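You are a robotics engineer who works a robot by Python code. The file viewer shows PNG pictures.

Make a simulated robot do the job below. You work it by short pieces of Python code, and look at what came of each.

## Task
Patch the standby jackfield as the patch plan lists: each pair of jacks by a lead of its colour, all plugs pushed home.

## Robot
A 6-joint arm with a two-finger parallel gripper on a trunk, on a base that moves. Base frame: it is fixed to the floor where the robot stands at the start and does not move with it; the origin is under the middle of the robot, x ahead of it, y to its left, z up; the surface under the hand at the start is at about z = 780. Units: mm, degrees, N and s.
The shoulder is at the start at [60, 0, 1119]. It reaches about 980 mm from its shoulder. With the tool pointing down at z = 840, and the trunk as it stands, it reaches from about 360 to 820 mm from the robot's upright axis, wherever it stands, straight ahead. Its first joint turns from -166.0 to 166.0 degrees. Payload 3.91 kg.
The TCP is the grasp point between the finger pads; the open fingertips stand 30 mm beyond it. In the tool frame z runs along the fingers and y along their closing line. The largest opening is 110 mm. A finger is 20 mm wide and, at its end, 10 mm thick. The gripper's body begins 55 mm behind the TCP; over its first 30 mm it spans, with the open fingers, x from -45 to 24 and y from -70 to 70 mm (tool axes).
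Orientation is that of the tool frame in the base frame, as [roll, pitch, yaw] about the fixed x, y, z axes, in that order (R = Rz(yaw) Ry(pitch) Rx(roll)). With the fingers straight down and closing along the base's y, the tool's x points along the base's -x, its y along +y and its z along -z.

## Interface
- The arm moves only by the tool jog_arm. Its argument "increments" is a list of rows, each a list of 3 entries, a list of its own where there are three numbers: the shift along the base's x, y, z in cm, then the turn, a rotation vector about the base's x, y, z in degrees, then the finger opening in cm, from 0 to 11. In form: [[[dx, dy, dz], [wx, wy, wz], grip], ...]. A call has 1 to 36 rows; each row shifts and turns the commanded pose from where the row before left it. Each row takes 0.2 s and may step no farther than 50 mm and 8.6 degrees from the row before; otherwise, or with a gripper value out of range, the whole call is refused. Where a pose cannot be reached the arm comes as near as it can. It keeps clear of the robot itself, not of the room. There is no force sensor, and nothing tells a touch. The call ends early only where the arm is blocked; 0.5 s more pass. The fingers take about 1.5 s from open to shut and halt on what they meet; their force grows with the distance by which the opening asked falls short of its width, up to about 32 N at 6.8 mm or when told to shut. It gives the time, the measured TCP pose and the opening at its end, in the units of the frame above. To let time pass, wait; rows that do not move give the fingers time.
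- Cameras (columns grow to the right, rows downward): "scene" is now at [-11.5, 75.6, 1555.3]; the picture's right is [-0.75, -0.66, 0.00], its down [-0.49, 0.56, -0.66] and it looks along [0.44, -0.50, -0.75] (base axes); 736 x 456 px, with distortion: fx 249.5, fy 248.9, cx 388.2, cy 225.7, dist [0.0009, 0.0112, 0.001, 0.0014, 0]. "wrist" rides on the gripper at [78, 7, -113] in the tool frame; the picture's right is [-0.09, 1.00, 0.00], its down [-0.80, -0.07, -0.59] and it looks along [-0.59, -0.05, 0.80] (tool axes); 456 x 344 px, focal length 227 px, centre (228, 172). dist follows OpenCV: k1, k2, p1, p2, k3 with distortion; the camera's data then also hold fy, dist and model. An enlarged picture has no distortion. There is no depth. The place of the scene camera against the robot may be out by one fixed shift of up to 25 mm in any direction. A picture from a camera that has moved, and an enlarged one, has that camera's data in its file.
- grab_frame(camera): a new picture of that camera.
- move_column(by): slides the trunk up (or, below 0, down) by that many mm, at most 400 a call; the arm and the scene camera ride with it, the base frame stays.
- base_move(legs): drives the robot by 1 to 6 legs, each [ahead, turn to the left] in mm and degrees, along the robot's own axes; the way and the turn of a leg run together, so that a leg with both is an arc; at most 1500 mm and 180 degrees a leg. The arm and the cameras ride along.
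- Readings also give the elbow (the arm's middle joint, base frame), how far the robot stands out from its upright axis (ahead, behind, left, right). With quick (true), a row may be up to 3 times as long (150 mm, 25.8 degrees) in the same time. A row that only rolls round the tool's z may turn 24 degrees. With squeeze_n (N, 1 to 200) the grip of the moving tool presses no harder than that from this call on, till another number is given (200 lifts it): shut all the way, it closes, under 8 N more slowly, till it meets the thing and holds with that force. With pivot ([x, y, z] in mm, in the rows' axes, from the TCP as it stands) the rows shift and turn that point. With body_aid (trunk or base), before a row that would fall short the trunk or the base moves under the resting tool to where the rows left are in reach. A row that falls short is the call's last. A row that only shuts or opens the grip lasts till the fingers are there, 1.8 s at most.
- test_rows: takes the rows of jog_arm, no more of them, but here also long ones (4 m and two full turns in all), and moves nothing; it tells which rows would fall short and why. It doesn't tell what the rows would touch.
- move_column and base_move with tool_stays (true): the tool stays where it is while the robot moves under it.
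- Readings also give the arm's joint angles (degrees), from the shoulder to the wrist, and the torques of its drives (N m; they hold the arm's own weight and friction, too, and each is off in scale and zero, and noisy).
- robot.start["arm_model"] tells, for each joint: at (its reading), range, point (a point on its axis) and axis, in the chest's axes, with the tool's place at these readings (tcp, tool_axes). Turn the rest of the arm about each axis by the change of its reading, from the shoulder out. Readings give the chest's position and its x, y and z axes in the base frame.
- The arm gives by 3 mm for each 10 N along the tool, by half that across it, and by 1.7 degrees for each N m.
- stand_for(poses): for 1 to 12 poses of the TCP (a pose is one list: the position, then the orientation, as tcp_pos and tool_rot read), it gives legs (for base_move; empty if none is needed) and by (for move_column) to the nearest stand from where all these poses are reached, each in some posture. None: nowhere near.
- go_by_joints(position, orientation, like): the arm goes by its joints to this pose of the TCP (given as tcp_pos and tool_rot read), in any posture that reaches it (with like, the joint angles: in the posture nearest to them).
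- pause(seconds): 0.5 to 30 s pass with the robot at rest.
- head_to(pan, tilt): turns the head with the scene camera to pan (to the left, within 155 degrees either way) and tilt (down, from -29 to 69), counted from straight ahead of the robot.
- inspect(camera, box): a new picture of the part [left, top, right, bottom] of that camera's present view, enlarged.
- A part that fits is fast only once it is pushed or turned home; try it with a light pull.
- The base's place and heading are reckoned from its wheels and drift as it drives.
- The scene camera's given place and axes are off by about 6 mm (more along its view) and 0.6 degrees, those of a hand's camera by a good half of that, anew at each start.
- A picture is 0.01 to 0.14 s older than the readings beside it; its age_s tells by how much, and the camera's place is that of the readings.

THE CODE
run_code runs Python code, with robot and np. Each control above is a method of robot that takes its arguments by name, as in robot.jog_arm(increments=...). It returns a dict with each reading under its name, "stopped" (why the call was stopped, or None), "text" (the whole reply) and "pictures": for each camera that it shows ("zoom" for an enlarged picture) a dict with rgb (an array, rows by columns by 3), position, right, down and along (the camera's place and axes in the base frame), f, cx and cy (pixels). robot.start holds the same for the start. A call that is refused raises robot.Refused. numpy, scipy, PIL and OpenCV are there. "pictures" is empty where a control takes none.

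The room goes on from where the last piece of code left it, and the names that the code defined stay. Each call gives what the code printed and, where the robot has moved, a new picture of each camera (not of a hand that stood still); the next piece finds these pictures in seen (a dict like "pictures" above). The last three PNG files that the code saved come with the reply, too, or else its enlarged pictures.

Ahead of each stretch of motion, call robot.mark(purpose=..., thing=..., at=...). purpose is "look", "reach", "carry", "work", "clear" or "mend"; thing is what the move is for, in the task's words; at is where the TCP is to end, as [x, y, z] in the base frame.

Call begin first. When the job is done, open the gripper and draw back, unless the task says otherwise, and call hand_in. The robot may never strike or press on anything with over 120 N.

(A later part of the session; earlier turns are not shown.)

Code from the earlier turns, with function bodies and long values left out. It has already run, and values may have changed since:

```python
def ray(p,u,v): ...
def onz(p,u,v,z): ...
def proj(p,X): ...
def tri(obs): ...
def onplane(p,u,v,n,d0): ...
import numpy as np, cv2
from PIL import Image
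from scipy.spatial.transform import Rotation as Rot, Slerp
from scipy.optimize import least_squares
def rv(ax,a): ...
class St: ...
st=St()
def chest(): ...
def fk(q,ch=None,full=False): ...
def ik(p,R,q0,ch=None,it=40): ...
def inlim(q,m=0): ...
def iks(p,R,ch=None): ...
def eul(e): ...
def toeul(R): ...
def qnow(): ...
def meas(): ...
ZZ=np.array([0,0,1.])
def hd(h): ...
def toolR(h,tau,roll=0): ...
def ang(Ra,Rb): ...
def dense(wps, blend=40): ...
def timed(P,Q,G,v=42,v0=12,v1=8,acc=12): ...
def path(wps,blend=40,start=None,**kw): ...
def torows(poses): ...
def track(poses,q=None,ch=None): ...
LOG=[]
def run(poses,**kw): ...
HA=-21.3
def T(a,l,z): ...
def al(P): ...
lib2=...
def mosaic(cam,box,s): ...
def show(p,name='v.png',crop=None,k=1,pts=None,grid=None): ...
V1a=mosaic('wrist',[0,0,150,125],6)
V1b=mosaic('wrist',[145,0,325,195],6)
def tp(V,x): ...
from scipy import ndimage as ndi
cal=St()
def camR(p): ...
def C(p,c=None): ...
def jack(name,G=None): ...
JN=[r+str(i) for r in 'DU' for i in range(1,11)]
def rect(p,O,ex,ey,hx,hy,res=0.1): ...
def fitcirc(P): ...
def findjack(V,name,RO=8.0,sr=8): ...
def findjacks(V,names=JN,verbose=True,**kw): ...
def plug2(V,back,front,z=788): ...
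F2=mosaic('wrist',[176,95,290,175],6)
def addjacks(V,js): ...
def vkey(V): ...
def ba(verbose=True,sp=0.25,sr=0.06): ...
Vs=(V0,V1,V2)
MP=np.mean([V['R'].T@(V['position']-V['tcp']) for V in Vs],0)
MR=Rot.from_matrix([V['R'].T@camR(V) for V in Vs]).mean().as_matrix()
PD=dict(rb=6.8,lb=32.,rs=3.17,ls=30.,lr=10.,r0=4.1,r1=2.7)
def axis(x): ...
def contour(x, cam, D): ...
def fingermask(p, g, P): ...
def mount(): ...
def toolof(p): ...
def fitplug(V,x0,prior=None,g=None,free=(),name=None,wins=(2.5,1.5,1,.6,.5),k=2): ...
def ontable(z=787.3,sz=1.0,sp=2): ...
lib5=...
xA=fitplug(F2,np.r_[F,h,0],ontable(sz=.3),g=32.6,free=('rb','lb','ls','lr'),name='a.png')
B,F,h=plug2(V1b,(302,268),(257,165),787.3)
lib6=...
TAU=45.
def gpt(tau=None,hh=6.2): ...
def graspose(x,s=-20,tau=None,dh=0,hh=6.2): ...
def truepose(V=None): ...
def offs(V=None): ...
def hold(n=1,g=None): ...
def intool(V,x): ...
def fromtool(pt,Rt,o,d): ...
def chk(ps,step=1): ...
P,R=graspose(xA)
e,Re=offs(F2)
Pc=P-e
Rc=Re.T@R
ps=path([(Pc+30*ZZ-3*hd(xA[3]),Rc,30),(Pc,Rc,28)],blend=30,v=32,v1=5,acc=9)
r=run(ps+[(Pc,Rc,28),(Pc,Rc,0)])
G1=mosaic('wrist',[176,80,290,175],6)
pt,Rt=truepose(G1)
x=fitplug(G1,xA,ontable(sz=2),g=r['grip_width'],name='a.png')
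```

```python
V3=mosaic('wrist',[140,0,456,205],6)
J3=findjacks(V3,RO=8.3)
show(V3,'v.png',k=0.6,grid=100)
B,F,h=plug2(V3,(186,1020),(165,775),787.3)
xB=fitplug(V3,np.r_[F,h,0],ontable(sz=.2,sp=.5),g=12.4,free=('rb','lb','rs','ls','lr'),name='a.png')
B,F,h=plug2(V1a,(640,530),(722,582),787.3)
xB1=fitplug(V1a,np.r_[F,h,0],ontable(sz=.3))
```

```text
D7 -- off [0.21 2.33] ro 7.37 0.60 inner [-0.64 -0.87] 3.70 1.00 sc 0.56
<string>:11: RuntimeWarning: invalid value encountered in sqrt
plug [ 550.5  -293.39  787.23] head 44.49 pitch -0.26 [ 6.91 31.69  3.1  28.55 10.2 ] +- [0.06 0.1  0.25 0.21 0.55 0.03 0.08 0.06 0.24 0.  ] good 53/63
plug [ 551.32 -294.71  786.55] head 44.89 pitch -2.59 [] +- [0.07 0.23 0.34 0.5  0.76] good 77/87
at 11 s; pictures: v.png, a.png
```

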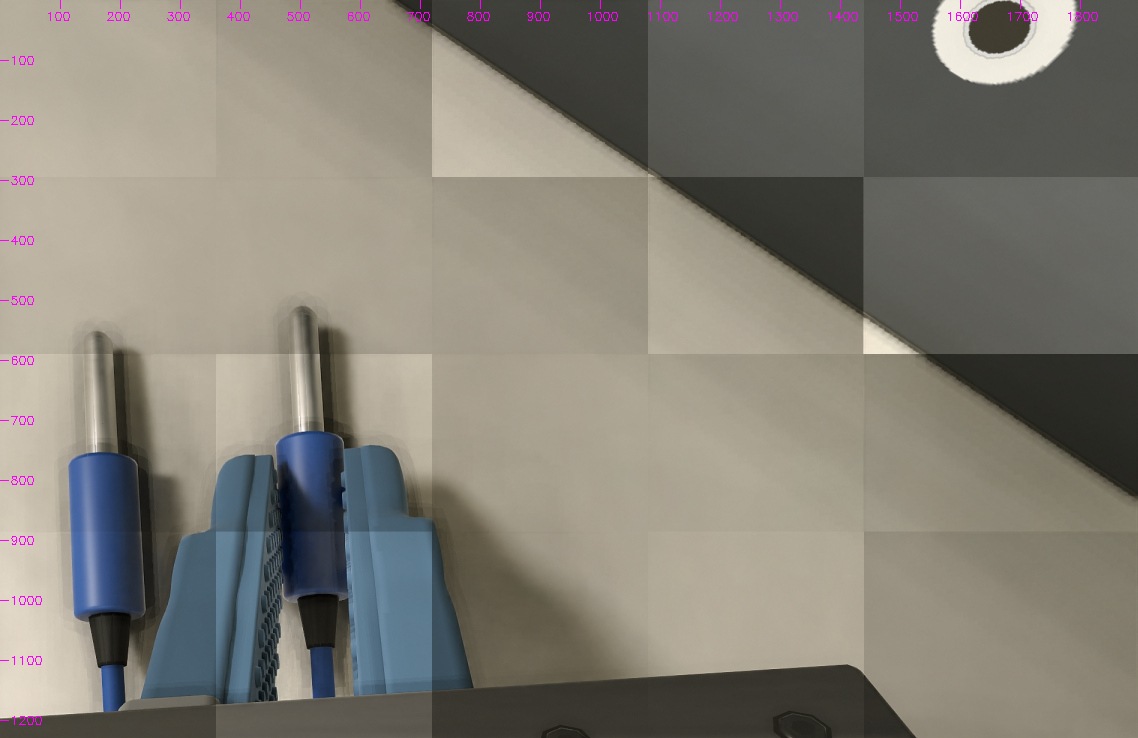

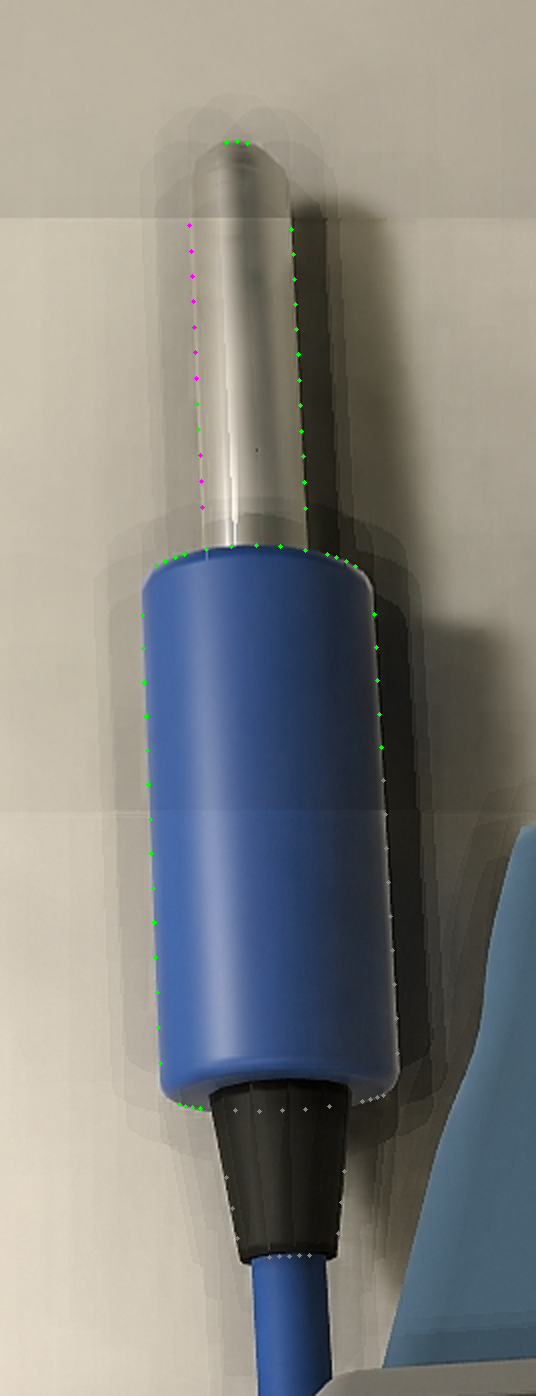

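```python
lib2=lib2.replace("    for j in range(ny):","    ref=robot.grab_frame(camera=cam)['pictures'][cam]['rgb'].astype(np.float32) if (nx*ny>1 and cam=='wrist') else None\n    for j in range(ny):")
lib2=lib2.replace("            k=f/z['f']","""            if ref is not None:
                kk=base['f']/z['f'];bl=cv2.GaussianBlur(z['rgb'].astype(np.float32),(0,0),.5/kk)
                Mm=np.array([[kk,0,base['cx']-kk*z['cx']+(kk-1)*.5],[0,kk,base['cy']-kk*z['cy']+(kk-1)*.5]])
                sm=cv2.warpAffine(bl,Mm,(FW,FH));mm=cv2.erode(cv2.warpAffine(np.ones(bl.shape[:2],np.uint8),Mm,(FW,FH),flags=cv2.INTER_NEAREST),np.ones((3,3)))>0
                gain=np.median((ref[mm]+2)/(sm[mm]+2),axis=0);z['rgb']=np.clip(z['rgb']*gain,0,255).astype(np.uint8)
            k=f/z['f']""")
open('lib2.py','w').write(lib2);exec(lib2)
lib5=lib5.replace("(np.abs(Y[...,1])>g/2-1.0)&(np.abs(Y[...,1])<g/2+22)&(np.abs(Y[...,0])<11+np.clip(30-Y[...,2],0,99)*.06)&(Y[...,2]<31)","(np.abs(Y[...,1])>g/2-0.2)&(np.abs(Y[...,1])<g/2+np.where(Y[...,2]>13,12,19))&(np.abs(Y[...,0])<10.5)&(Y[...,2]<30.5)")
lib5=lib5.replace("rb=6.9,lb=31.9,rs=3.17,ls=29.5,lr=10.,r0=4.1,r1=2.7","rb=6.92,lb=31.7,rs=3.05,ls=29.0,lr=10.2,r0=4.1,r1=2.7")
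lib5=lib5.replace("    rim(D['ls'],1.5","    rim(-D['lb'],D['r0'],-1,[-35,-20,0,20,35],8 if bf else 7,False)\n    rim(D['ls'],1.5")
open('lib5.py','w').write(lib5);exec(lib5)
V3=mosaic('wrist',[140,76,290,190],6)
B,F,h=plug2(V3,(186,1020-456),(165,775-456),787.3)
xB=fitplug(V3,xB[:5],ontable(sz=.2,sp=.5),g=12.4,free=('rb','lb','rs','ls','lr'),name='a.png',wins=(1,.6,.5))
x=fitplug(V3,np.r_[xA[:3]+[1,1.5,0],xA[3:5]],ontable(sz=.2,sp=.5),g=12.4,free=('rb','lb','rs','ls','lr'),name='b.png',wins=(2,1,.6,.5))
print(intool(V3,x))
```

```text
plug [ 550.48 -293.39  787.11] head 44.57 pitch -0.74 [ 6.93 31.68  3.1  28.75 10.12] +- [0.06 0.1  0.24 0.16 0.47 0.02 0.07 0.06 0.21 0.06] good 70/81
plug [ 579.33 -324.66  787.42] head 42.72 pitch 0.39 [10.19 30.47  3.15 30.27 10.11] +- [0.26 0.11 0.29 0.08 0.74 0.83 0.3  0.05 0.37 0.07] good 49/59
(array([ 7.12,  0.01, 37.24]), array([0.71, 0.01, 0.7 ]))
at 11 s; pictures: a.png, b.png
```

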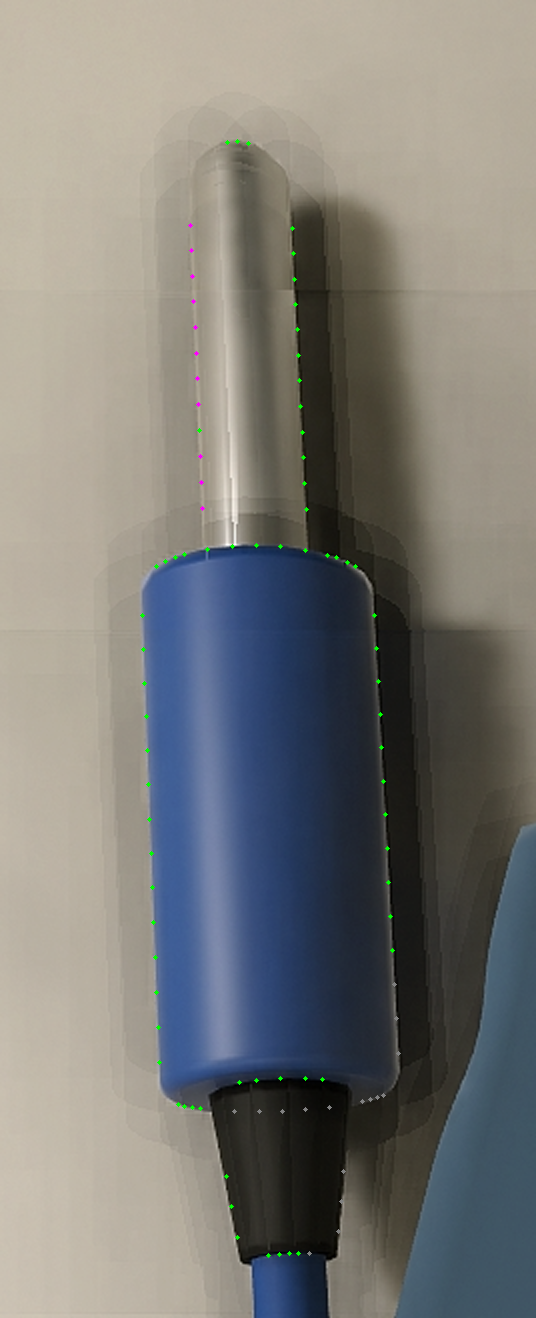

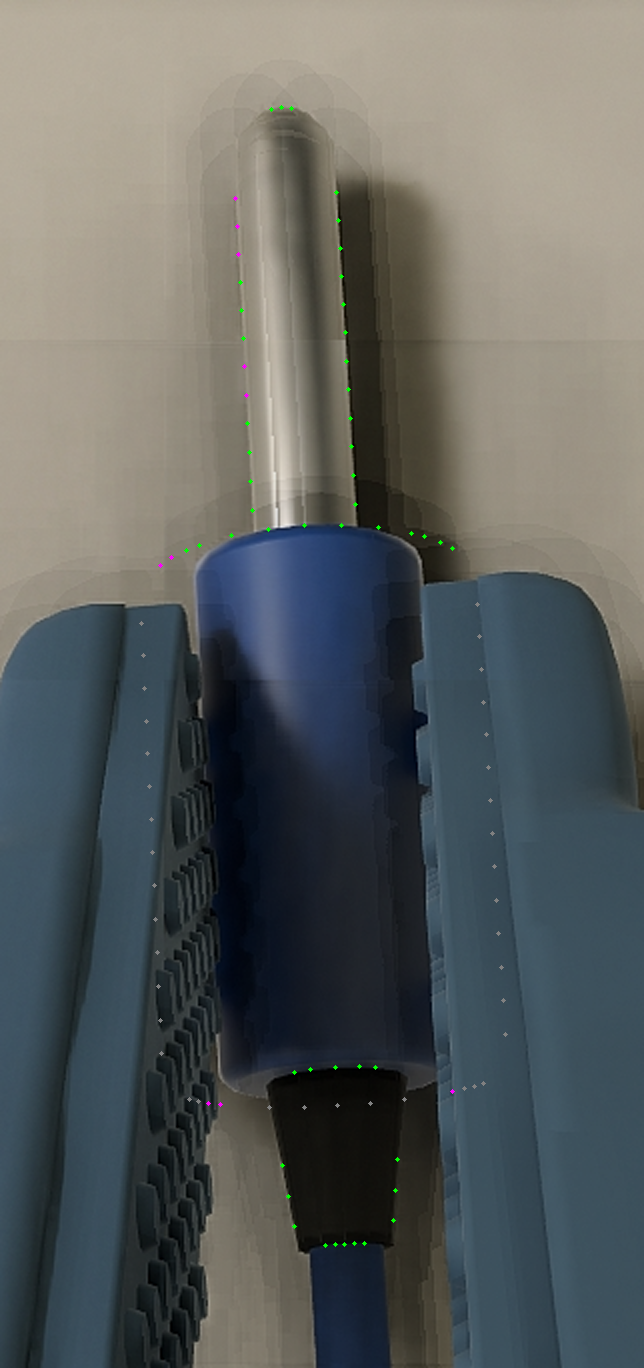

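```python
PD.update(rb=6.93,lb=31.7,rs=3.1,ls=28.9,lr=10.15)
lib7=r'''
H=St()
def hand_prior(V,g0,d0,sh=.5,sp=3):
    Rt,pt=toolof(C(V))
    def f(x):
        o=Rt.T@(x[:3]-pt);d=Rt.T@axis(x);up=np.cross(d0,[0,1,0]);up=up/np.linalg.norm(up)
        s=(g0-o)@d;g=o+s*d
        return [g[1]/.4,(g-g0)@up/sh,np.degrees(d[1])/1.5,np.degrees(d@up)/sp]
    return f
def inhand(name='h.png',V=None,sh=.5,sp=3,wins=(2,1.2,.6,.5),box=[186,66,278,192]):
    V=mosaic('wrist',box,6) if V is None else V
    Rt,pt=toolof(C(V));x=fitplug(V,fromtool(pt,Rt,H.o,H.d),hand_prior(V,H.g,H.d,sh,sp),g=st.r['grip_width'],name=name,wins=wins,k=1)
    o,d=intool(V,x);print(' in hand: front',o,'tilt %.2f yaw %.2f'%(np.degrees(np.arctan2(d[0],d[2])),np.degrees(d[1])),'tip',o+30*d,'change of tip',o+30*d-H.o-30*H.d)
    return V,o,d
def setgrip(s=-20,tau=None,hh=6.2):
    t=np.radians(TAU if tau is None else tau);H.g=gpt(tau,hh);H.d=np.array([np.sin(t),0,np.cos(t)]);H.o=H.g-s*H.d
def inspose(name,gap,roll=0,G=None):
    # tool pose that holds the plug on the jack's axis, barrel front `gap` mm before the ring
    G=cal.G if G is None else G
    d=hd(G[3]);y=np.array([0,1.,0]);y=y-(y@H.d)*H.d;y/=np.linalg.norm(y);Ft=np.stack([H.d,y,np.cross(H.d,y)],1)
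    Y=rv(d,np.radians(roll))@(-hd(G[3]+90));R=np.stack([d,Y,np.cross(d,Y)],1)@Ft.T
    return jack(name,G)-gap*d-R@H.o,R
def pnp(V,js,sp=.8,sr=.1):
    obs=[]
    for j in js:
        if j['fi']>.85:
            O=j['X']-hd(cal.G[3]+90)*(j['ci']-j['off'])[0]-ZZ*(j['ci']-j['off'])[1];obs.append((j['name'],proj(C(V),O)))
    def res(x): return np.r_[np.ravel([(proj(C(V,cal.c+x),jack(n))-uv)*1362/V['f']/.8 for n,uv in obs]),x/[sp,sp,sp,sr,sr,sr]]
    s=least_squares(res,np.zeros(6),loss='soft_l1');x=s.x
    print(' pnp n',len(obs),'shift',al(camR(V)@x[:3]),'turn',x[3:],'rms %.2f'%(res(x)[:-6].std()*.8 if obs else 0))
    return x
'''
open('lib7.py','w').write(lib7);exec(lib7)
x=fitplug(V3,np.r_[xA[:3]+[1,1.5,0],xA[3:5]],ontable(sz=.3,sp=.5),g=12.4,wins=(2,1,.6,.5))
setgrip();print('nominal',H.o,H.d,'measured',intool(V3,x))
V,o,d=inhand(V=V3)
H.o,H.d=o,d
P,R=inspose('D5',38)
e=np.array([-1.,-1.,-.1]);Re=Rot.from_rotvec(np.radians([.1,-.3,-.05])).as_matrix()
Pc=P-e;Rc=Re.T@R
ps=path([(st.p+32*ZZ,st.R),(Pc-22*hd(HA)+3*ZZ,Rot.from_rotvec(0.1*Rot.from_matrix(st.R@Rc.T).as_rotvec()).as_matrix()@Rc),(Pc,Rc)],blend=30,v=36,v0=10,v1=6)
Qs=chk(ps)
for p_,R_,g_ in ps: print(al(p_+R_@(H.o+30*H.d)),al(p_-205*R_[:,2]))
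robot.mark(purpose='carry',thing='blue lead plug to DESK 5',at=list(P))
r=run(ps)
```

```text
plug [ 580.23 -323.86  787.59] head 42.69 pitch 0.50 [] +- [0.05 0.04 0.15 0.07 0.2 ] good 56/63
nominal [ 8.53  0.   39.76] [0.71 0.   0.71] measured (array([ 8.1 ,  0.04, 37.97]), array([0.71, 0.01, 0.7 ]))
plug [ 580.25 -323.84  787.53] head 42.68 pitch 0.59 [] +- [0.06 0.05 0.18 0.07 0.22] good 57/63
 in hand: front [ 8.08  0.04 38.03] tilt 45.53 yaw 0.37 tip [29.49  0.23 59.04] change of tip [-0.25  0.23 -1.93]
rows 11 ikerr 0.00 inlim True min|q6| 29 maxdq [1.95 2.62 4.43 9.62 3.93 3.46] qend [ 58.71  51.8  105.97 119.32  29.29  27.94]
[ 602.49 -304.21  797.18] [ 451.66 -445.3   964.31]
[ 604.83 -303.09  815.24] [ 450.01 -439.7   982.44]
[ 611.91 -299.8   824.4 ] [ 445.47 -421.7   991.81]
[ 618.95 -296.64  827.75] [ 441.71 -401.89  995.37]
[ 625.49 -293.77  831.1 ] [ 439.1  -381.41  998.93]
[ 631.51 -291.15  834.45] [ 437.7  -360.37 1002.48]
[ 636.98 -288.72  837.8 ] [ 437.56 -338.9  1006.03]
[ 642.25 -286.54  841.05] [ 439.06 -317.24 1009.46]
[ 651.32 -286.49  842.25] [ 446.44 -300.74 1010.81]
[ 662.54 -288.46  841.21] [ 457.28 -292.78 1009.84]
[ 667.28 -289.46  840.56] [ 462.   -290.48 1009.21]
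t 13.6 tcp [457.5, -490.8, 862.6] err [-0.9 -1.1  0.3] [-0.18 -0.02 -0.06] grip 12.4 q [ 59.   51.7 106.1 119.2  29.5  27.7]
at 14 s; pictures: scene, wrist, h.png
```

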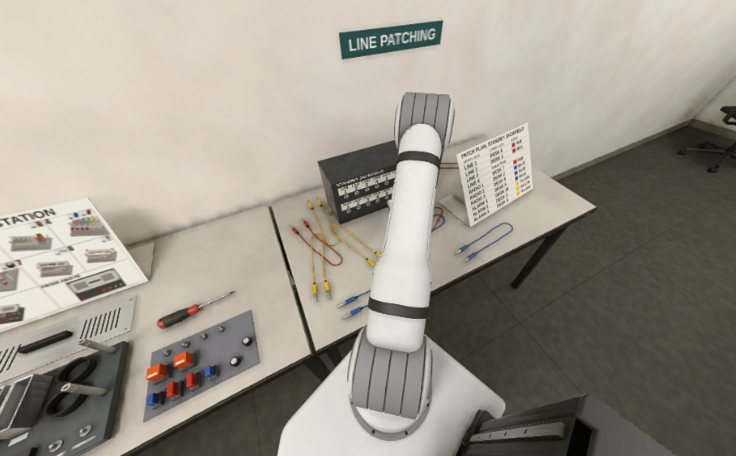

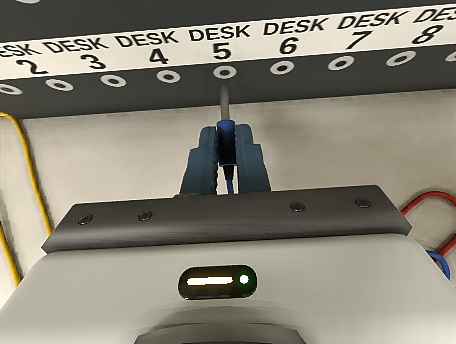

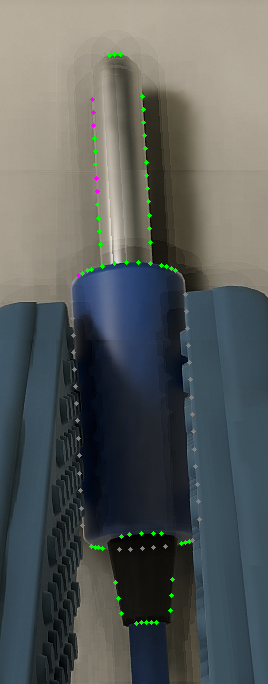

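```python
V4=mosaic('wrist',[0,0,456,105],4)
J4=findjacks(V4,RO=8.3)
Vh,o,d=inhand(box=[186,56,278,192])
addjacks(V4,J4)
ba(sp=0.7,sr=0.09)
x=pnp(V4,J4)
show(Vh,'b.png',k=1.3)
```

```text
D1 -- off [ 5.77 -1.76] ro 7.34 0.54 inner [-1.5 -0.3] 3.65 1.00 sc 0.57
D2 ok off [ 4.   -2.69] ro 8.33 1.00 inner [-0.39  0.51] 3.66 1.00 sc 0.93
D3 ok off [ 3.18 -2.81] ro 8.40 1.00 inner [-0.25  0.5 ] 3.65 1.00 sc 0.92
D4 ok off [ 2.32 -2.93] ro 8.33 1.00 inner [-0.1   0.49] 3.63 1.00 sc 0.93
D5 ok off [ 1.57 -3.07] ro 8.32 1.00 inner [-0.09  0.49] 3.63 1.00 sc 0.93
D6 ok off [ 0.55 -3.2 ] ro 8.33 1.00 inner [0.18 0.5 ] 3.63 1.00 sc 0.93
D7 ok off [-0.28 -3.33] ro 8.31 1.00 inner [0.21 0.52] 3.63 1.00 sc 0.93
D8 ok off [-1.26 -3.46] ro 8.37 1.00 inner [0.37 0.53] 3.63 1.00 sc 0.92
plug [ 637.48 -290.95  840.44] head 0.67 pitch 0.18 [] +- [0.06 0.04 0.16 0.09 0.21] good 52/63
 in hand: front [ 8.15 -0.05 38.17] tilt 45.83 yaw -0.03 tip [29.66 -0.07 59.08] change of tip [ 0.18 -0.3   0.03]
cam [-0.81  2.24 -1.23 -0.17  0.29 -0.17] +- [0.24 0.54 0.99 0.1  0.07 0.09]
grid [ 675.49 -119.79  840.29] [-21.19  42.94  77.86] +- [0.93 0.67 1.18 0.1  0.11 0.25]
finger [ 0.86  9.88 29.77]
rms 0.07885189390385161 0.27496521046885647 0.41502691956661
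view noise [1.09 0.63 0.08 0.02 0.07 0.04]
b1Arel [ 551.5  -354.51  788.23]
b1Atip [ 603.64 -305.57  786.49]
b1Btip [ 573.14 -273.32  785.76]
y3Atip [ 413.31 -165.67  786.81]
y3Btip [ 400.38 -121.77  787.11]
y1Lf [410.43  66.15 787.86]
y1Lb [443.19  62.48 788.84]
y1Rf [420.96 106.77 786.38]
y1Rb [453.39 100.61 787.69]
y2Lb [816.24 -38.13 789.55]
y2Rb [818.58   1.4  787.52]
rb [724.53  47.22 787.22]
bolt [754.5  -59.37 785.97]
 pnp n 7 shift [-0.91  0.34  0.3 ] turn [-0.02 -0.09  0.03] rms 0.06
at 14 s; pictures: h.png, b.png
```

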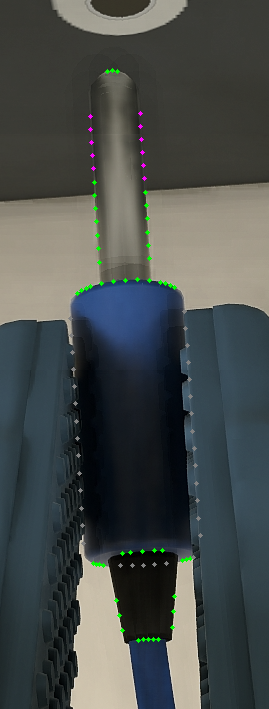

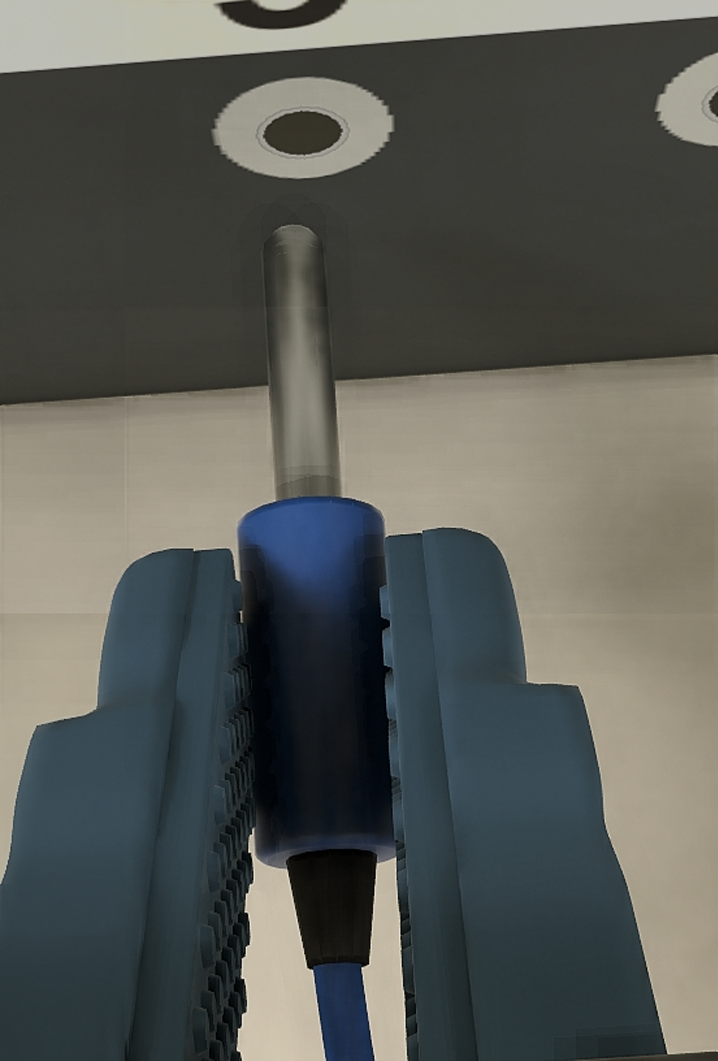

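```python
lib8=r'''
def jackview(name,span=4):
    V=mosaic('wrist',[0,0,456,105],4);i=int(name[1:])
    js=findjacks(V,[n for n in JN],verbose=False,RO=8.35,sr=6)
    return V,js
def state(name,V,js,Vh=None,o=None,d=None):
    x=pnp(V,js);Rt,pt=toolof(C(V,cal.c+x))
    o=H.o if o is None else o;d=H.d if d is None else d
    F=pt+Rt@o;D=Rt@d;J=jack(name);B=np.stack([hd(cal.G[3]),hd(cal.G[3]+90),ZZ])
    tip=B@(F+30*D-J);fr=B@(F-J)
    print(' jacks',[j['name'] for j in js]);print(' tip vs jack (in,left,up)',tip,'front',fr,'axis yaw %.2f pitch %.2f'%tuple(np.degrees((B@D)[1:])),'true-cmd',al(pt-st.p),np.degrees(B@Rot.from_matrix(Rt@st.R.T).as_rotvec()))
    st.e=pt-st.p;st.Re=Rt@st.R.T;st.gap=-fr[0]
    return tip
def cmdfor(P,R): return P-st.e,st.Re.T@R
def pushrows(name,gaps,roll=0,g=None,off=(0,0)):
    out=[]
    for gp in gaps:
        P,R=inspose(name,gp,roll);P=P+off[0]*hd(cal.G[3]+90)+off[1]*ZZ;out.append((*cmdfor(P,R),st.g if g is None else g))
    return out
'''
open('lib8.py','w').write(lib8);exec(lib8)
_,o,d=inhand(V=Vh);H.o,H.d=o,d
state('D5',V4,J4)
robot.mark(purpose='work',thing='push blue plug into DESK 5',at=list(inspose('D5',0)[0]))
r=run(pushrows('D5',[35,31.5,28,24,20]))
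V5,J5=jackview('D5')
Vh,o,d=inhand(box=[186,56,278,192])
state('D5',V5,J5,o=o,d=d)
show(Vh,'b.png',k=1.2);print(r['joint torques'],LOG[-2][-1])
```

```text
plug [ 637.19 -290.96  840.76] head 0.68 pitch 0.14 [] +- [0.06 0.04 0.16 0.09 0.21] good 52/63
 in hand: front [ 8.16 -0.04 37.74] tilt 45.79 yaw -0.04 tip [29.67 -0.06 58.66] change of tip [ 0.18 -0.3  -0.38]
 pnp n 7 shift [-0.91  0.34  0.3 ] turn [-0.02 -0.09  0.03] rms 0.06
 jacks ['D2', 'D3', 'D4', 'D5', 'D6', 'D7', 'D8']
 tip vs jack (in,left,up) [-9.6   1.52  0.82] front [-39.6    1.24   0.76] axis yaw 0.54 pitch 0.12 true-cmd [-0.95 -0.96  0.04] [-0.08 -0.11  0.11]
t 15.2 tcp [474.6, -499.1, 863.9] err [-1.7 -1.4  2.3] [-0.3  -0.53  0.03] grip 12.4 q [ 57.9  52.8 103.1 118.3  28.5  30.7]
plug [ 656.82 -291.2   841.06] head 0.11 pitch -1.31 [] +- [0.08 0.06 0.21 0.1  0.36] good 37/63
 in hand: front [ 7.79 -0.06 37.95] tilt 43.88 yaw -0.10 tip [28.59 -0.11 59.57] change of tip [-1.08 -0.05  0.91]
 pnp n 4 shift [-1.3  -0.37  0.3 ] turn [-0.06  0.02  0.04] rms 0.17
 jacks ['D5', 'D6', 'D7', 'D8', 'U4']
 tip vs jack (in,left,up) [ 9.5  -0.08  0.28] front [-20.49  -0.06   1.  ] axis yaw -0.05 pitch -1.38 true-cmd [-1.51 -1.    1.15] [ 0.01 -0.64 -0.01]
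[-0.54, -20.72, 0.33, -5.17, -0.03, 0.72, 0.02] [0.15, -22.19, 0.24, -5.28, 0.12, 0.84, 0.03]
at 15 s; pictures: scene, wrist, h.png, b.png
```

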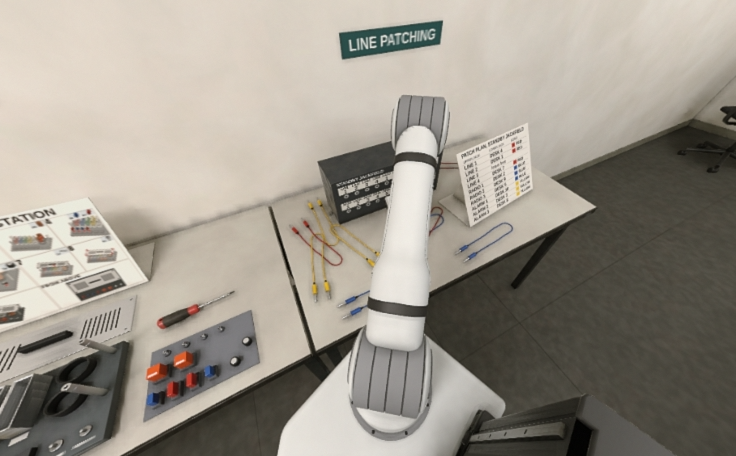

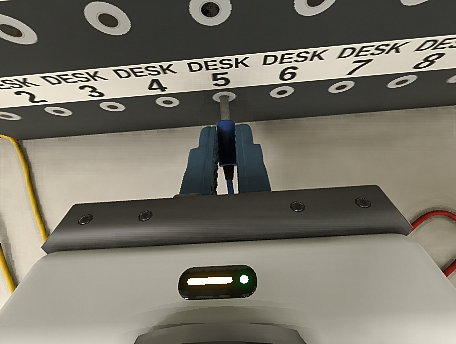

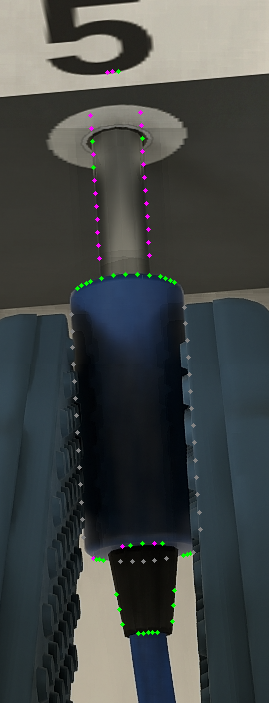

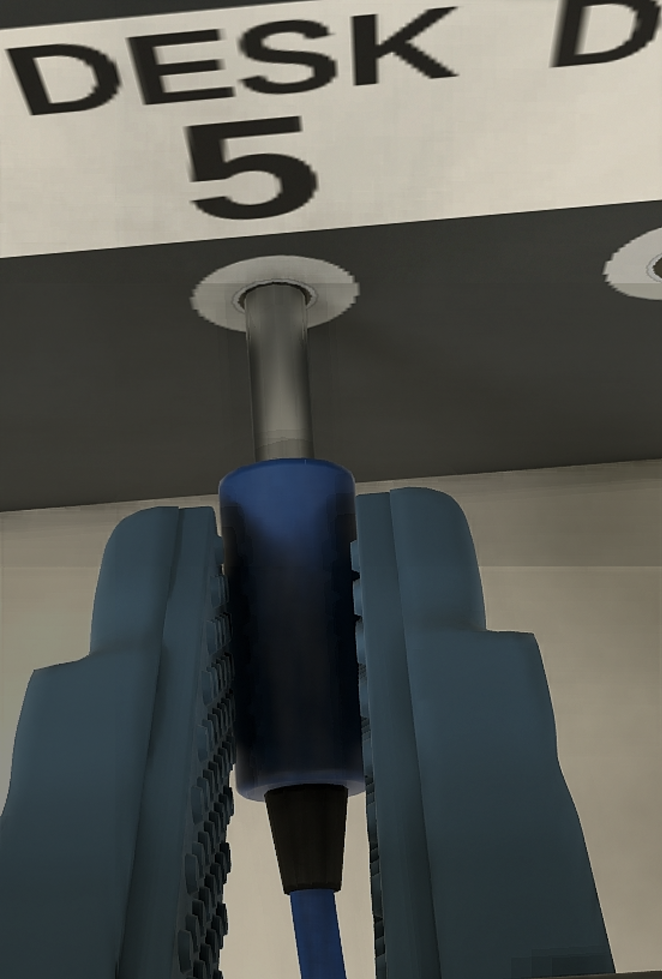

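```python
r=run(pushrows('D5',[15,10,6,3,0.5,-1.5,-2.5]))
V6,J6=jackview('D5')
Vh,o,d=inhand(box=[186,56,278,192])
state('D5',V6,J6,o=o,d=d)
show(Vh,'b.png',k=1.2);print(r['joint torques'])
S=mosaic('scene',[340,150,440,250],6);show(S,'s.png')
```

```text
t 16.9 tcp [493.5, -504.9, 862.4] err [-4.4  1.1  1.9] [ 0.03 -0.15 -0.21] grip 12.4 q [ 56.4  54.   99.4 114.6  25.8  36.3]
plug [ 674.43 -289.13  845.86] head 0.35 pitch 1.66 [] +- [0.08 0.07 0.23 0.12 0.5 ] good 32/64
 in hand: front [11.78 -0.17 32.8 ] tilt 47.87 yaw -0.56 tip [34.03 -0.47 52.93] change of tip [ 4.37 -0.4  -5.73]
 pnp n 3 shift [ 0.39 -2.08  0.89] turn [ 0.02  0.05 -0.02] rms 0.09
 jacks ['U4', 'U5', 'U6']
 tip vs jack (in,left,up) [29.01  0.32  7.34] front [-0.97  0.2   6.46] axis yaw 0.24 pitch 1.68 true-cmd [-4.03 -0.81  1.77] [ 0.09 -0.23 -0.29]
[-4.64, -23.2, 0.18, -7.41, 0.32, 1.55, -0.03]
at 18 s; pictures: scene, wrist, h.png, b.png, s.png
```

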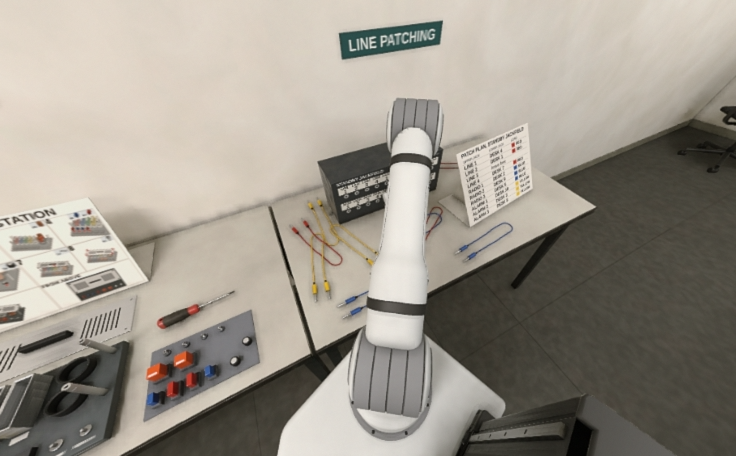

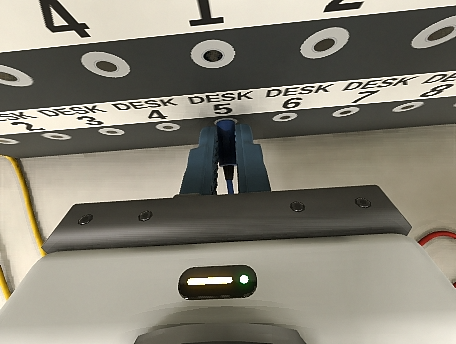

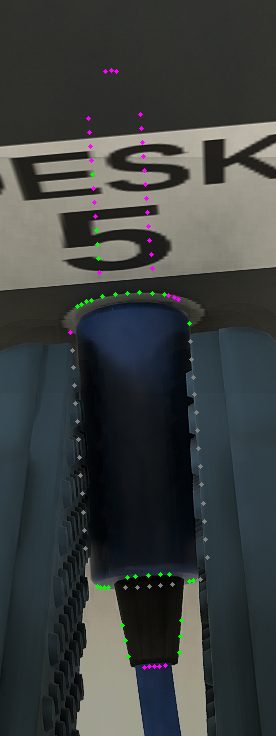

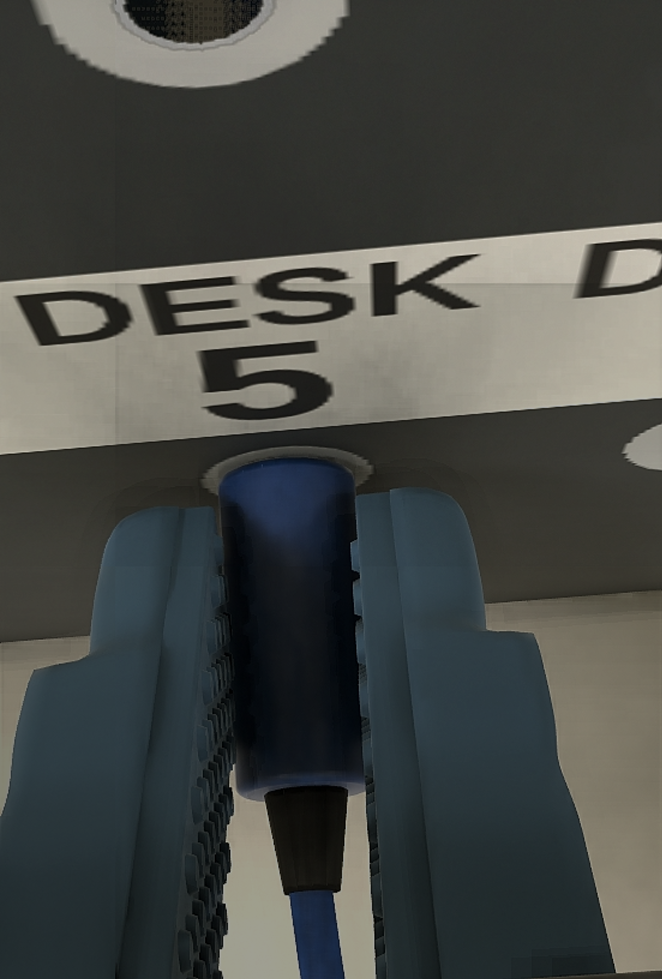

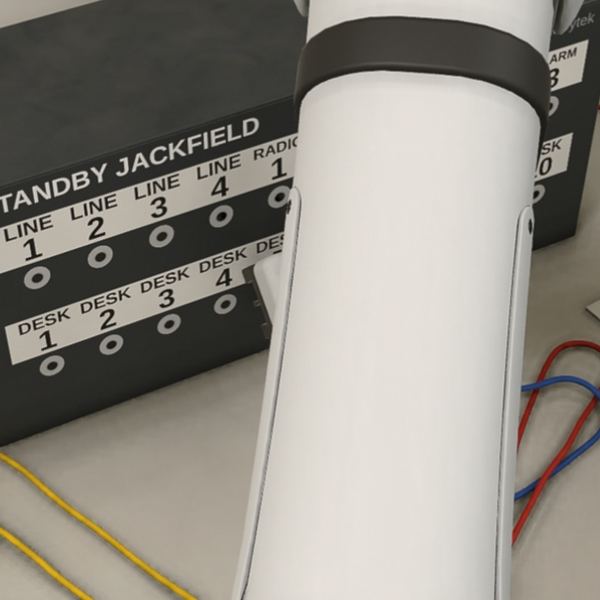

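```python
lib5=lib5.replace("wins=(2.5,1.5,1,.6,.5),k=2):","wins=(2.5,1.5,1,.6,.5),k=2,skip=(),c=None):").replace("p=C(V);lab=","p=C(V,c);lab=").replace("*(tag!=7)*","*(tag!=7)*~np.isin(tag,skip)*")
open('lib5.py','w').write(lib5);_pd=dict(PD);exec(lib5);PD.update(_pd)
lib9=r'''
def seated(name,V,x6=None,gap0=0,g=None,png='h.png',k=1.5,wins=(.8,.5,.4)):
    c=cal.c+(x6 if x6 is not None else 0);J=jack(name);B=np.stack([hd(cal.G[3]),hd(cal.G[3]+90),ZZ])
    pr=lambda x:[(B[1]@(x[:3]-J))/.3,(x[2]-J[2])/.15,(x[3]-cal.G[3])/1.5,x[4]/1.5]
    x=fitplug(V,np.r_[J-gap0*B[0],cal.G[3],0],pr,g=g,name=png,skip=(1,5),c=c,k=k,wins=wins)
    print(' ',name,'gap %.2f'%(-(x[:3]-J)@B[0]),'left/up',(B@(x[:3]-J))[1:])
    return x
'''
open('lib9.py','w').write(lib9);exec(lib9)
V6b=mosaic('wrist',[60,20,400,145],6)
J6=findjacks(V6b,RO=8.35,sr=5)
x6=pnp(V6b,J6)
x=seated('D5',V6b,x6,g=12.4,k=2)
state('D5',V6b,J6,o=np.array([7.79,-.06,37.95]))
```

```text
D3 ok off [-2.11  0.48] ro 8.56 1.00 inner [-0.46  0.86] 3.72 1.00 sc 0.88
D4 ok off [-2.22  0.53] ro 8.48 1.00 inner [-0.21  0.86] 3.72 1.00 sc 0.90
D6 ok off [-2.41  0.59] ro 8.50 1.00 inner [0.26 0.91] 3.72 1.00 sc 0.89
D7 ok off [-2.4   0.64] ro 8.48 1.00 inner [0.38 0.92] 3.72 1.00 sc 0.89
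U4 ok off [-2.21  0.89] ro 8.60 1.00 inner [-0.29  0.54] 3.75 1.00 sc 0.89
U5 ok off [-2.09  0.93] ro 8.62 1.00 inner [-0.1   0.56] 3.74 1.00 sc 0.87
U6 ok off [-2.21  0.98] ro 8.62 1.00 inner [0.3  0.56] 3.74 1.00 sc 0.88
 pnp n 7 shift [ 0.56 -2.04  1.06] turn [-0.12  0.09  0.  ] rms 0.11
plug [ 675.67 -291.54  840.3 ] head -0.68 pitch -0.38 [] +- [0.17 0.28 0.15 0.44 1.23] good 13/13
  D5 gap 0.16 left/up [0. 0.]
 pnp n 7 shift [ 0.56 -2.04  1.06] turn [-0.12  0.09  0.  ] rms 0.11
 jacks ['D3', 'D4', 'D6', 'D7', 'U4', 'U5', 'U6']
 tip vs jack (in,left,up) [29.47 -0.09 -0.28] front [-0.52  0.06  0.01] axis yaw -0.29 pitch -0.55 true-cmd [-4.2  -0.82  1.88] [ 0.06 -0.09 -0.3 ]
at 18 s; pictures: h.png
```

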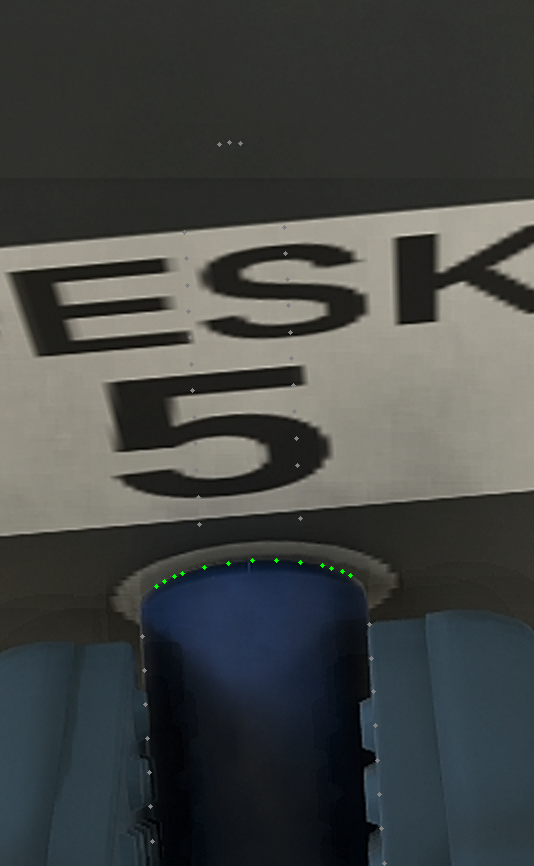

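```python
robot.mark(purpose='work',thing='light pull on blue plug in DESK 5',at=list(st.p-4*hd(HA)))
r=run([(st.p-2.2*hd(HA)+.5*ZZ,st.R,0),(st.p-4.4*hd(HA)+1.*ZZ,st.R,0)])
def seatcheck(name,g=None,png='h.png'):
    V=mosaic('wrist',[90,20,370,190],5)
    js=findjacks(V,RO=8.45,sr=5,verbose=False,names=[n for n in JN if n!=name and n not in FILLED])
    x6=pnp(V,js);x=seated(name,V,x6,g=st.r['grip_width'],png=png)
    Rt,pt=toolof(C(V,cal.c+x6));print('  true-cmd',al(pt-st.p),'torques',st.r['joint torques'])
    return V
FILLED=[]
V=seatcheck('D5')
```

```text
t 18.3 tcp [493.5, -504.8, 862.2] err [-0.3 -0.4  0.7] [-0.21 -0.38 -0.45] grip 12.4 q [ 56.4  53.9  99.7 115.7  26.1  35.2]
 pnp n 7 shift [-0.51 -1.72  0.45] turn [-0.08  0.06  0.01] rms 0.07
plug [ 675.4  -291.43  841.11] head -0.09 pitch 0.68 [] +- [0.09 0.19 0.23 0.29 0.51] good 36/36
  D5 gap 0.43 left/up [0.12 0.81]
  true-cmd [ 0.13 -0.77  0.65] torques [-2.05, -22.72, 0.31, -4.07, -0.15, 0.85, -0.05]
at 18 s; pictures: scene, wrist, h.png
```

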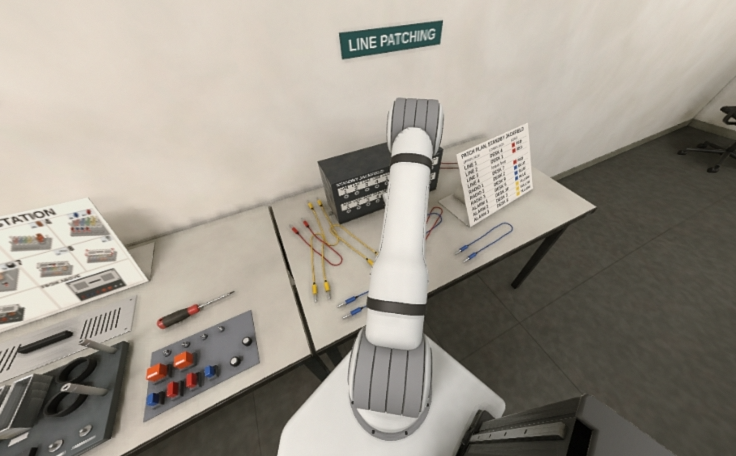

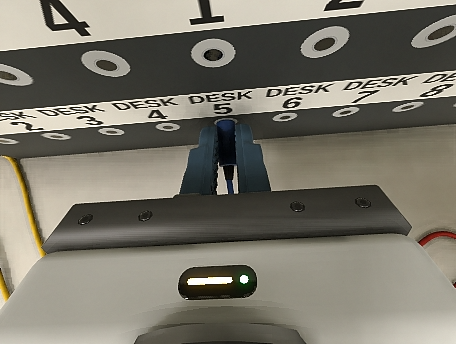

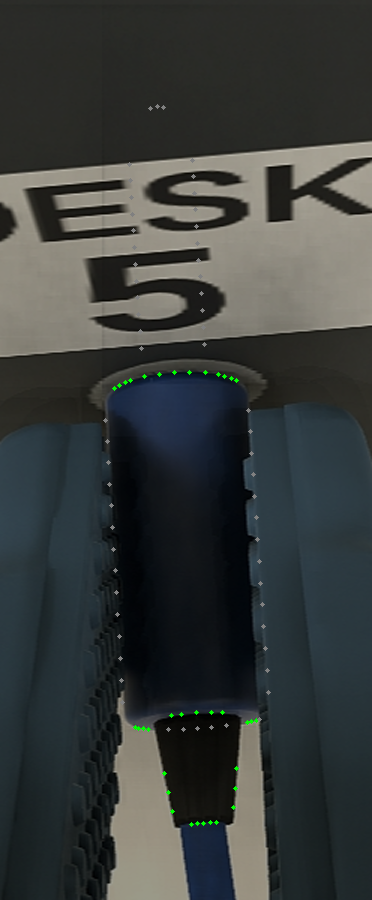

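```python
js=findjacks(V,RO=8.45,sr=5,verbose=False,names=[n for n in JN if n!='D5']);x6=pnp(V,js);J=jack('D5')
x=fitplug(V,np.r_[J,cal.G[3],0],lambda x:[(x[2]-J[2])/.05,(x[3]-cal.G[3])/1.5,x[4]/.3],g=12.4,skip=(1,5),c=cal.c+x6,free=('lb','lr'),wins=(.8,.5,.4))
FILLED.append('D5')
lib10=r'''
def hover(x,up=95,back=22,tau=None,s=-20):
    P,R=graspose(x,s,tau);return P+up*ZZ-back*hd(x[3]),R
def PX(a,l,h,z=787.2): return np.r_[T(a,l,z),HA+h,0]
def partR(Ra,Rb,f): return Rot.from_rotvec(f*Rot.from_matrix(Rb@Ra.T).as_rotvec()).as_matrix()@Ra
E0=np.array([-1.,-.8,0])
'''
open('lib10.py','w').write(lib10);exec(lib10)
Ph,Rh=hover(xB)
robot.mark(purpose='clear',thing='blue plug in DESK 5',at=list(st.p-45*st.R[:,2]))
rel=hold(1,27)
out=st.p-45*st.R[:,2]
ps=rel+path([(out,st.R,28),(Ph-E0,Rh,30)],start=(st.p,st.R,27),blend=40,v=38,v0=10)
chk(ps)
robot.mark(purpose='reach',thing='blue lead plug for RADIO 3',at=list(graspose(xB)[0]))
r=run(ps)
V7=mosaic('wrist',[0,0,456,200],3);show(V7,'v.png',grid=100)
```

```text
pnp n 7 shift [-0.51 -1.72  0.45] turn [-0.08  0.06  0.01] rms 0.07
plug [ 675.71 -291.19  840.3 ] head 0.23 pitch 0.31 [31.96 10.1 ] +- [0.11 0.25 0.05 0.39 0.44 0.06 0.07] good 36/36
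rows 12 ikerr 0.00 inlim True min|q6| 26 maxdq [2.92 2.51 2.72 9.34 4.25 2.67] qend [73.57 51.97 94.32 56.64 57.2  40.94]
t 21.5 tcp [353.3, -496.5, 905.0] err [-2.4 -1.8  0.5] [-0.1   0.06 -0.15] grip 29.3 q [73.8 51.9 94.3 56.6 57.2 40.9]
at 22 s; pictures: scene, wrist, v.png
```

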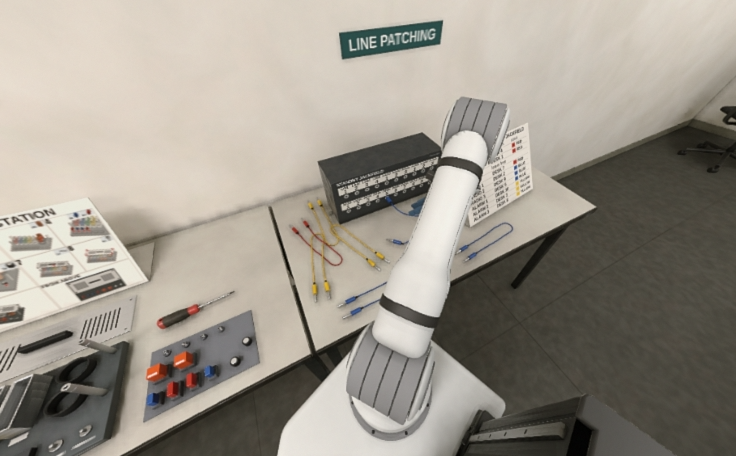

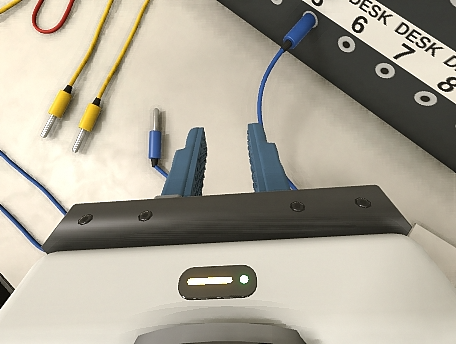

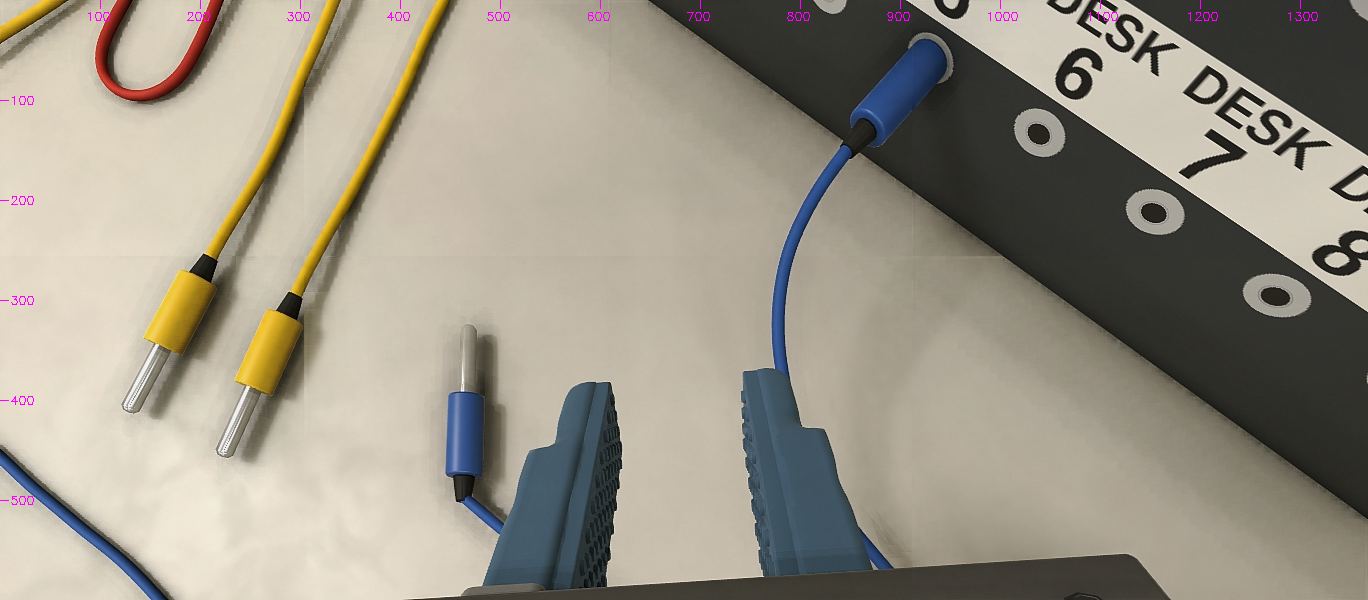

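```python
PD.update(rb=6.98,lb=31.95,rs=3.1,ls=29.2,lr=10.1)
lib11=r'''
ZP=787.0
def locate(V,back,front,name='a.png',sz=.7,sp=1.5,z=None):
    # coarse from V, fine from a sharp mosaic round the plug
    z=ZP if z is None else z
    p=C(V);b=onz(p,*back,z);f=onz(p,*front,z);d=f-b;h=np.degrees(np.arctan2(d[1],d[0]));x=np.r_[(b+f)/2+16*hd(h),h,0]
    W=dict(robot.grab_frame(camera='wrist')['pictures']['wrist'],cam='wrist')
    uv=proj(C(W),[x[:3]+32*hd(h),x[:3]-45*hd(h)]);lo=np.maximum(uv.min(0)-16,0);hi=np.minimum(uv.max(0)+16,[456,344])
    Vz=mosaic('wrist',[int(lo[0]),int(lo[1]),int(hi[0]),int(hi[1])],6)
    x=fitplug(Vz,x,ontable(z,sz,sp),g=st.r['grip_width'],name=name,k=1.5)
    return x,Vz
'''
open('lib11.py','w').write(lib11);exec(lib11)
js=findjacks(V7,RO=8.4,sr=5,verbose=False,names=[n for n in JN if n not in FILLED]);x6=pnp(V7,js);addjacks(V7,js)
xB,Vz=locate(V7,(464,474),(466,394))
x=fitplug(Vz,xB,ontable(787,5,.5),g=29.3,c=cal.c+x6,wins=(.6,.5))
Vs_=mosaic('wrist',[270,0,335,60],6);seated('D5',Vs_,x6,png='b.png',k=2)
print(al(truepose(V7)[0]-st.p))
```

```text
pnp n 3 shift [ 0.   -1.99  0.46] turn [-0.04  0.11  0.03] rms 0.11
plug [ 494.78 -222.92  786.52] head 40.65 pitch 0.90 [] +- [0.08 0.21 0.41 0.2  0.38] good 80/90
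plug [ 494.48 -221.99  783.67] head 40.06 pitch 0.99 [] +- [0.15 0.46 0.83 0.41 0.68] good 21/86
plug [ 675.62 -291.45  840.29] head -0.07 pitch 0.05 [] +- [0.16 0.05 0.15 0.14 0.2 ] good 56/65
  D5 gap 0.21 left/up [ 0.09 -0.01]
[-0.65  1.04 -0.74]
at 22 s; pictures: a.png, b.png
```

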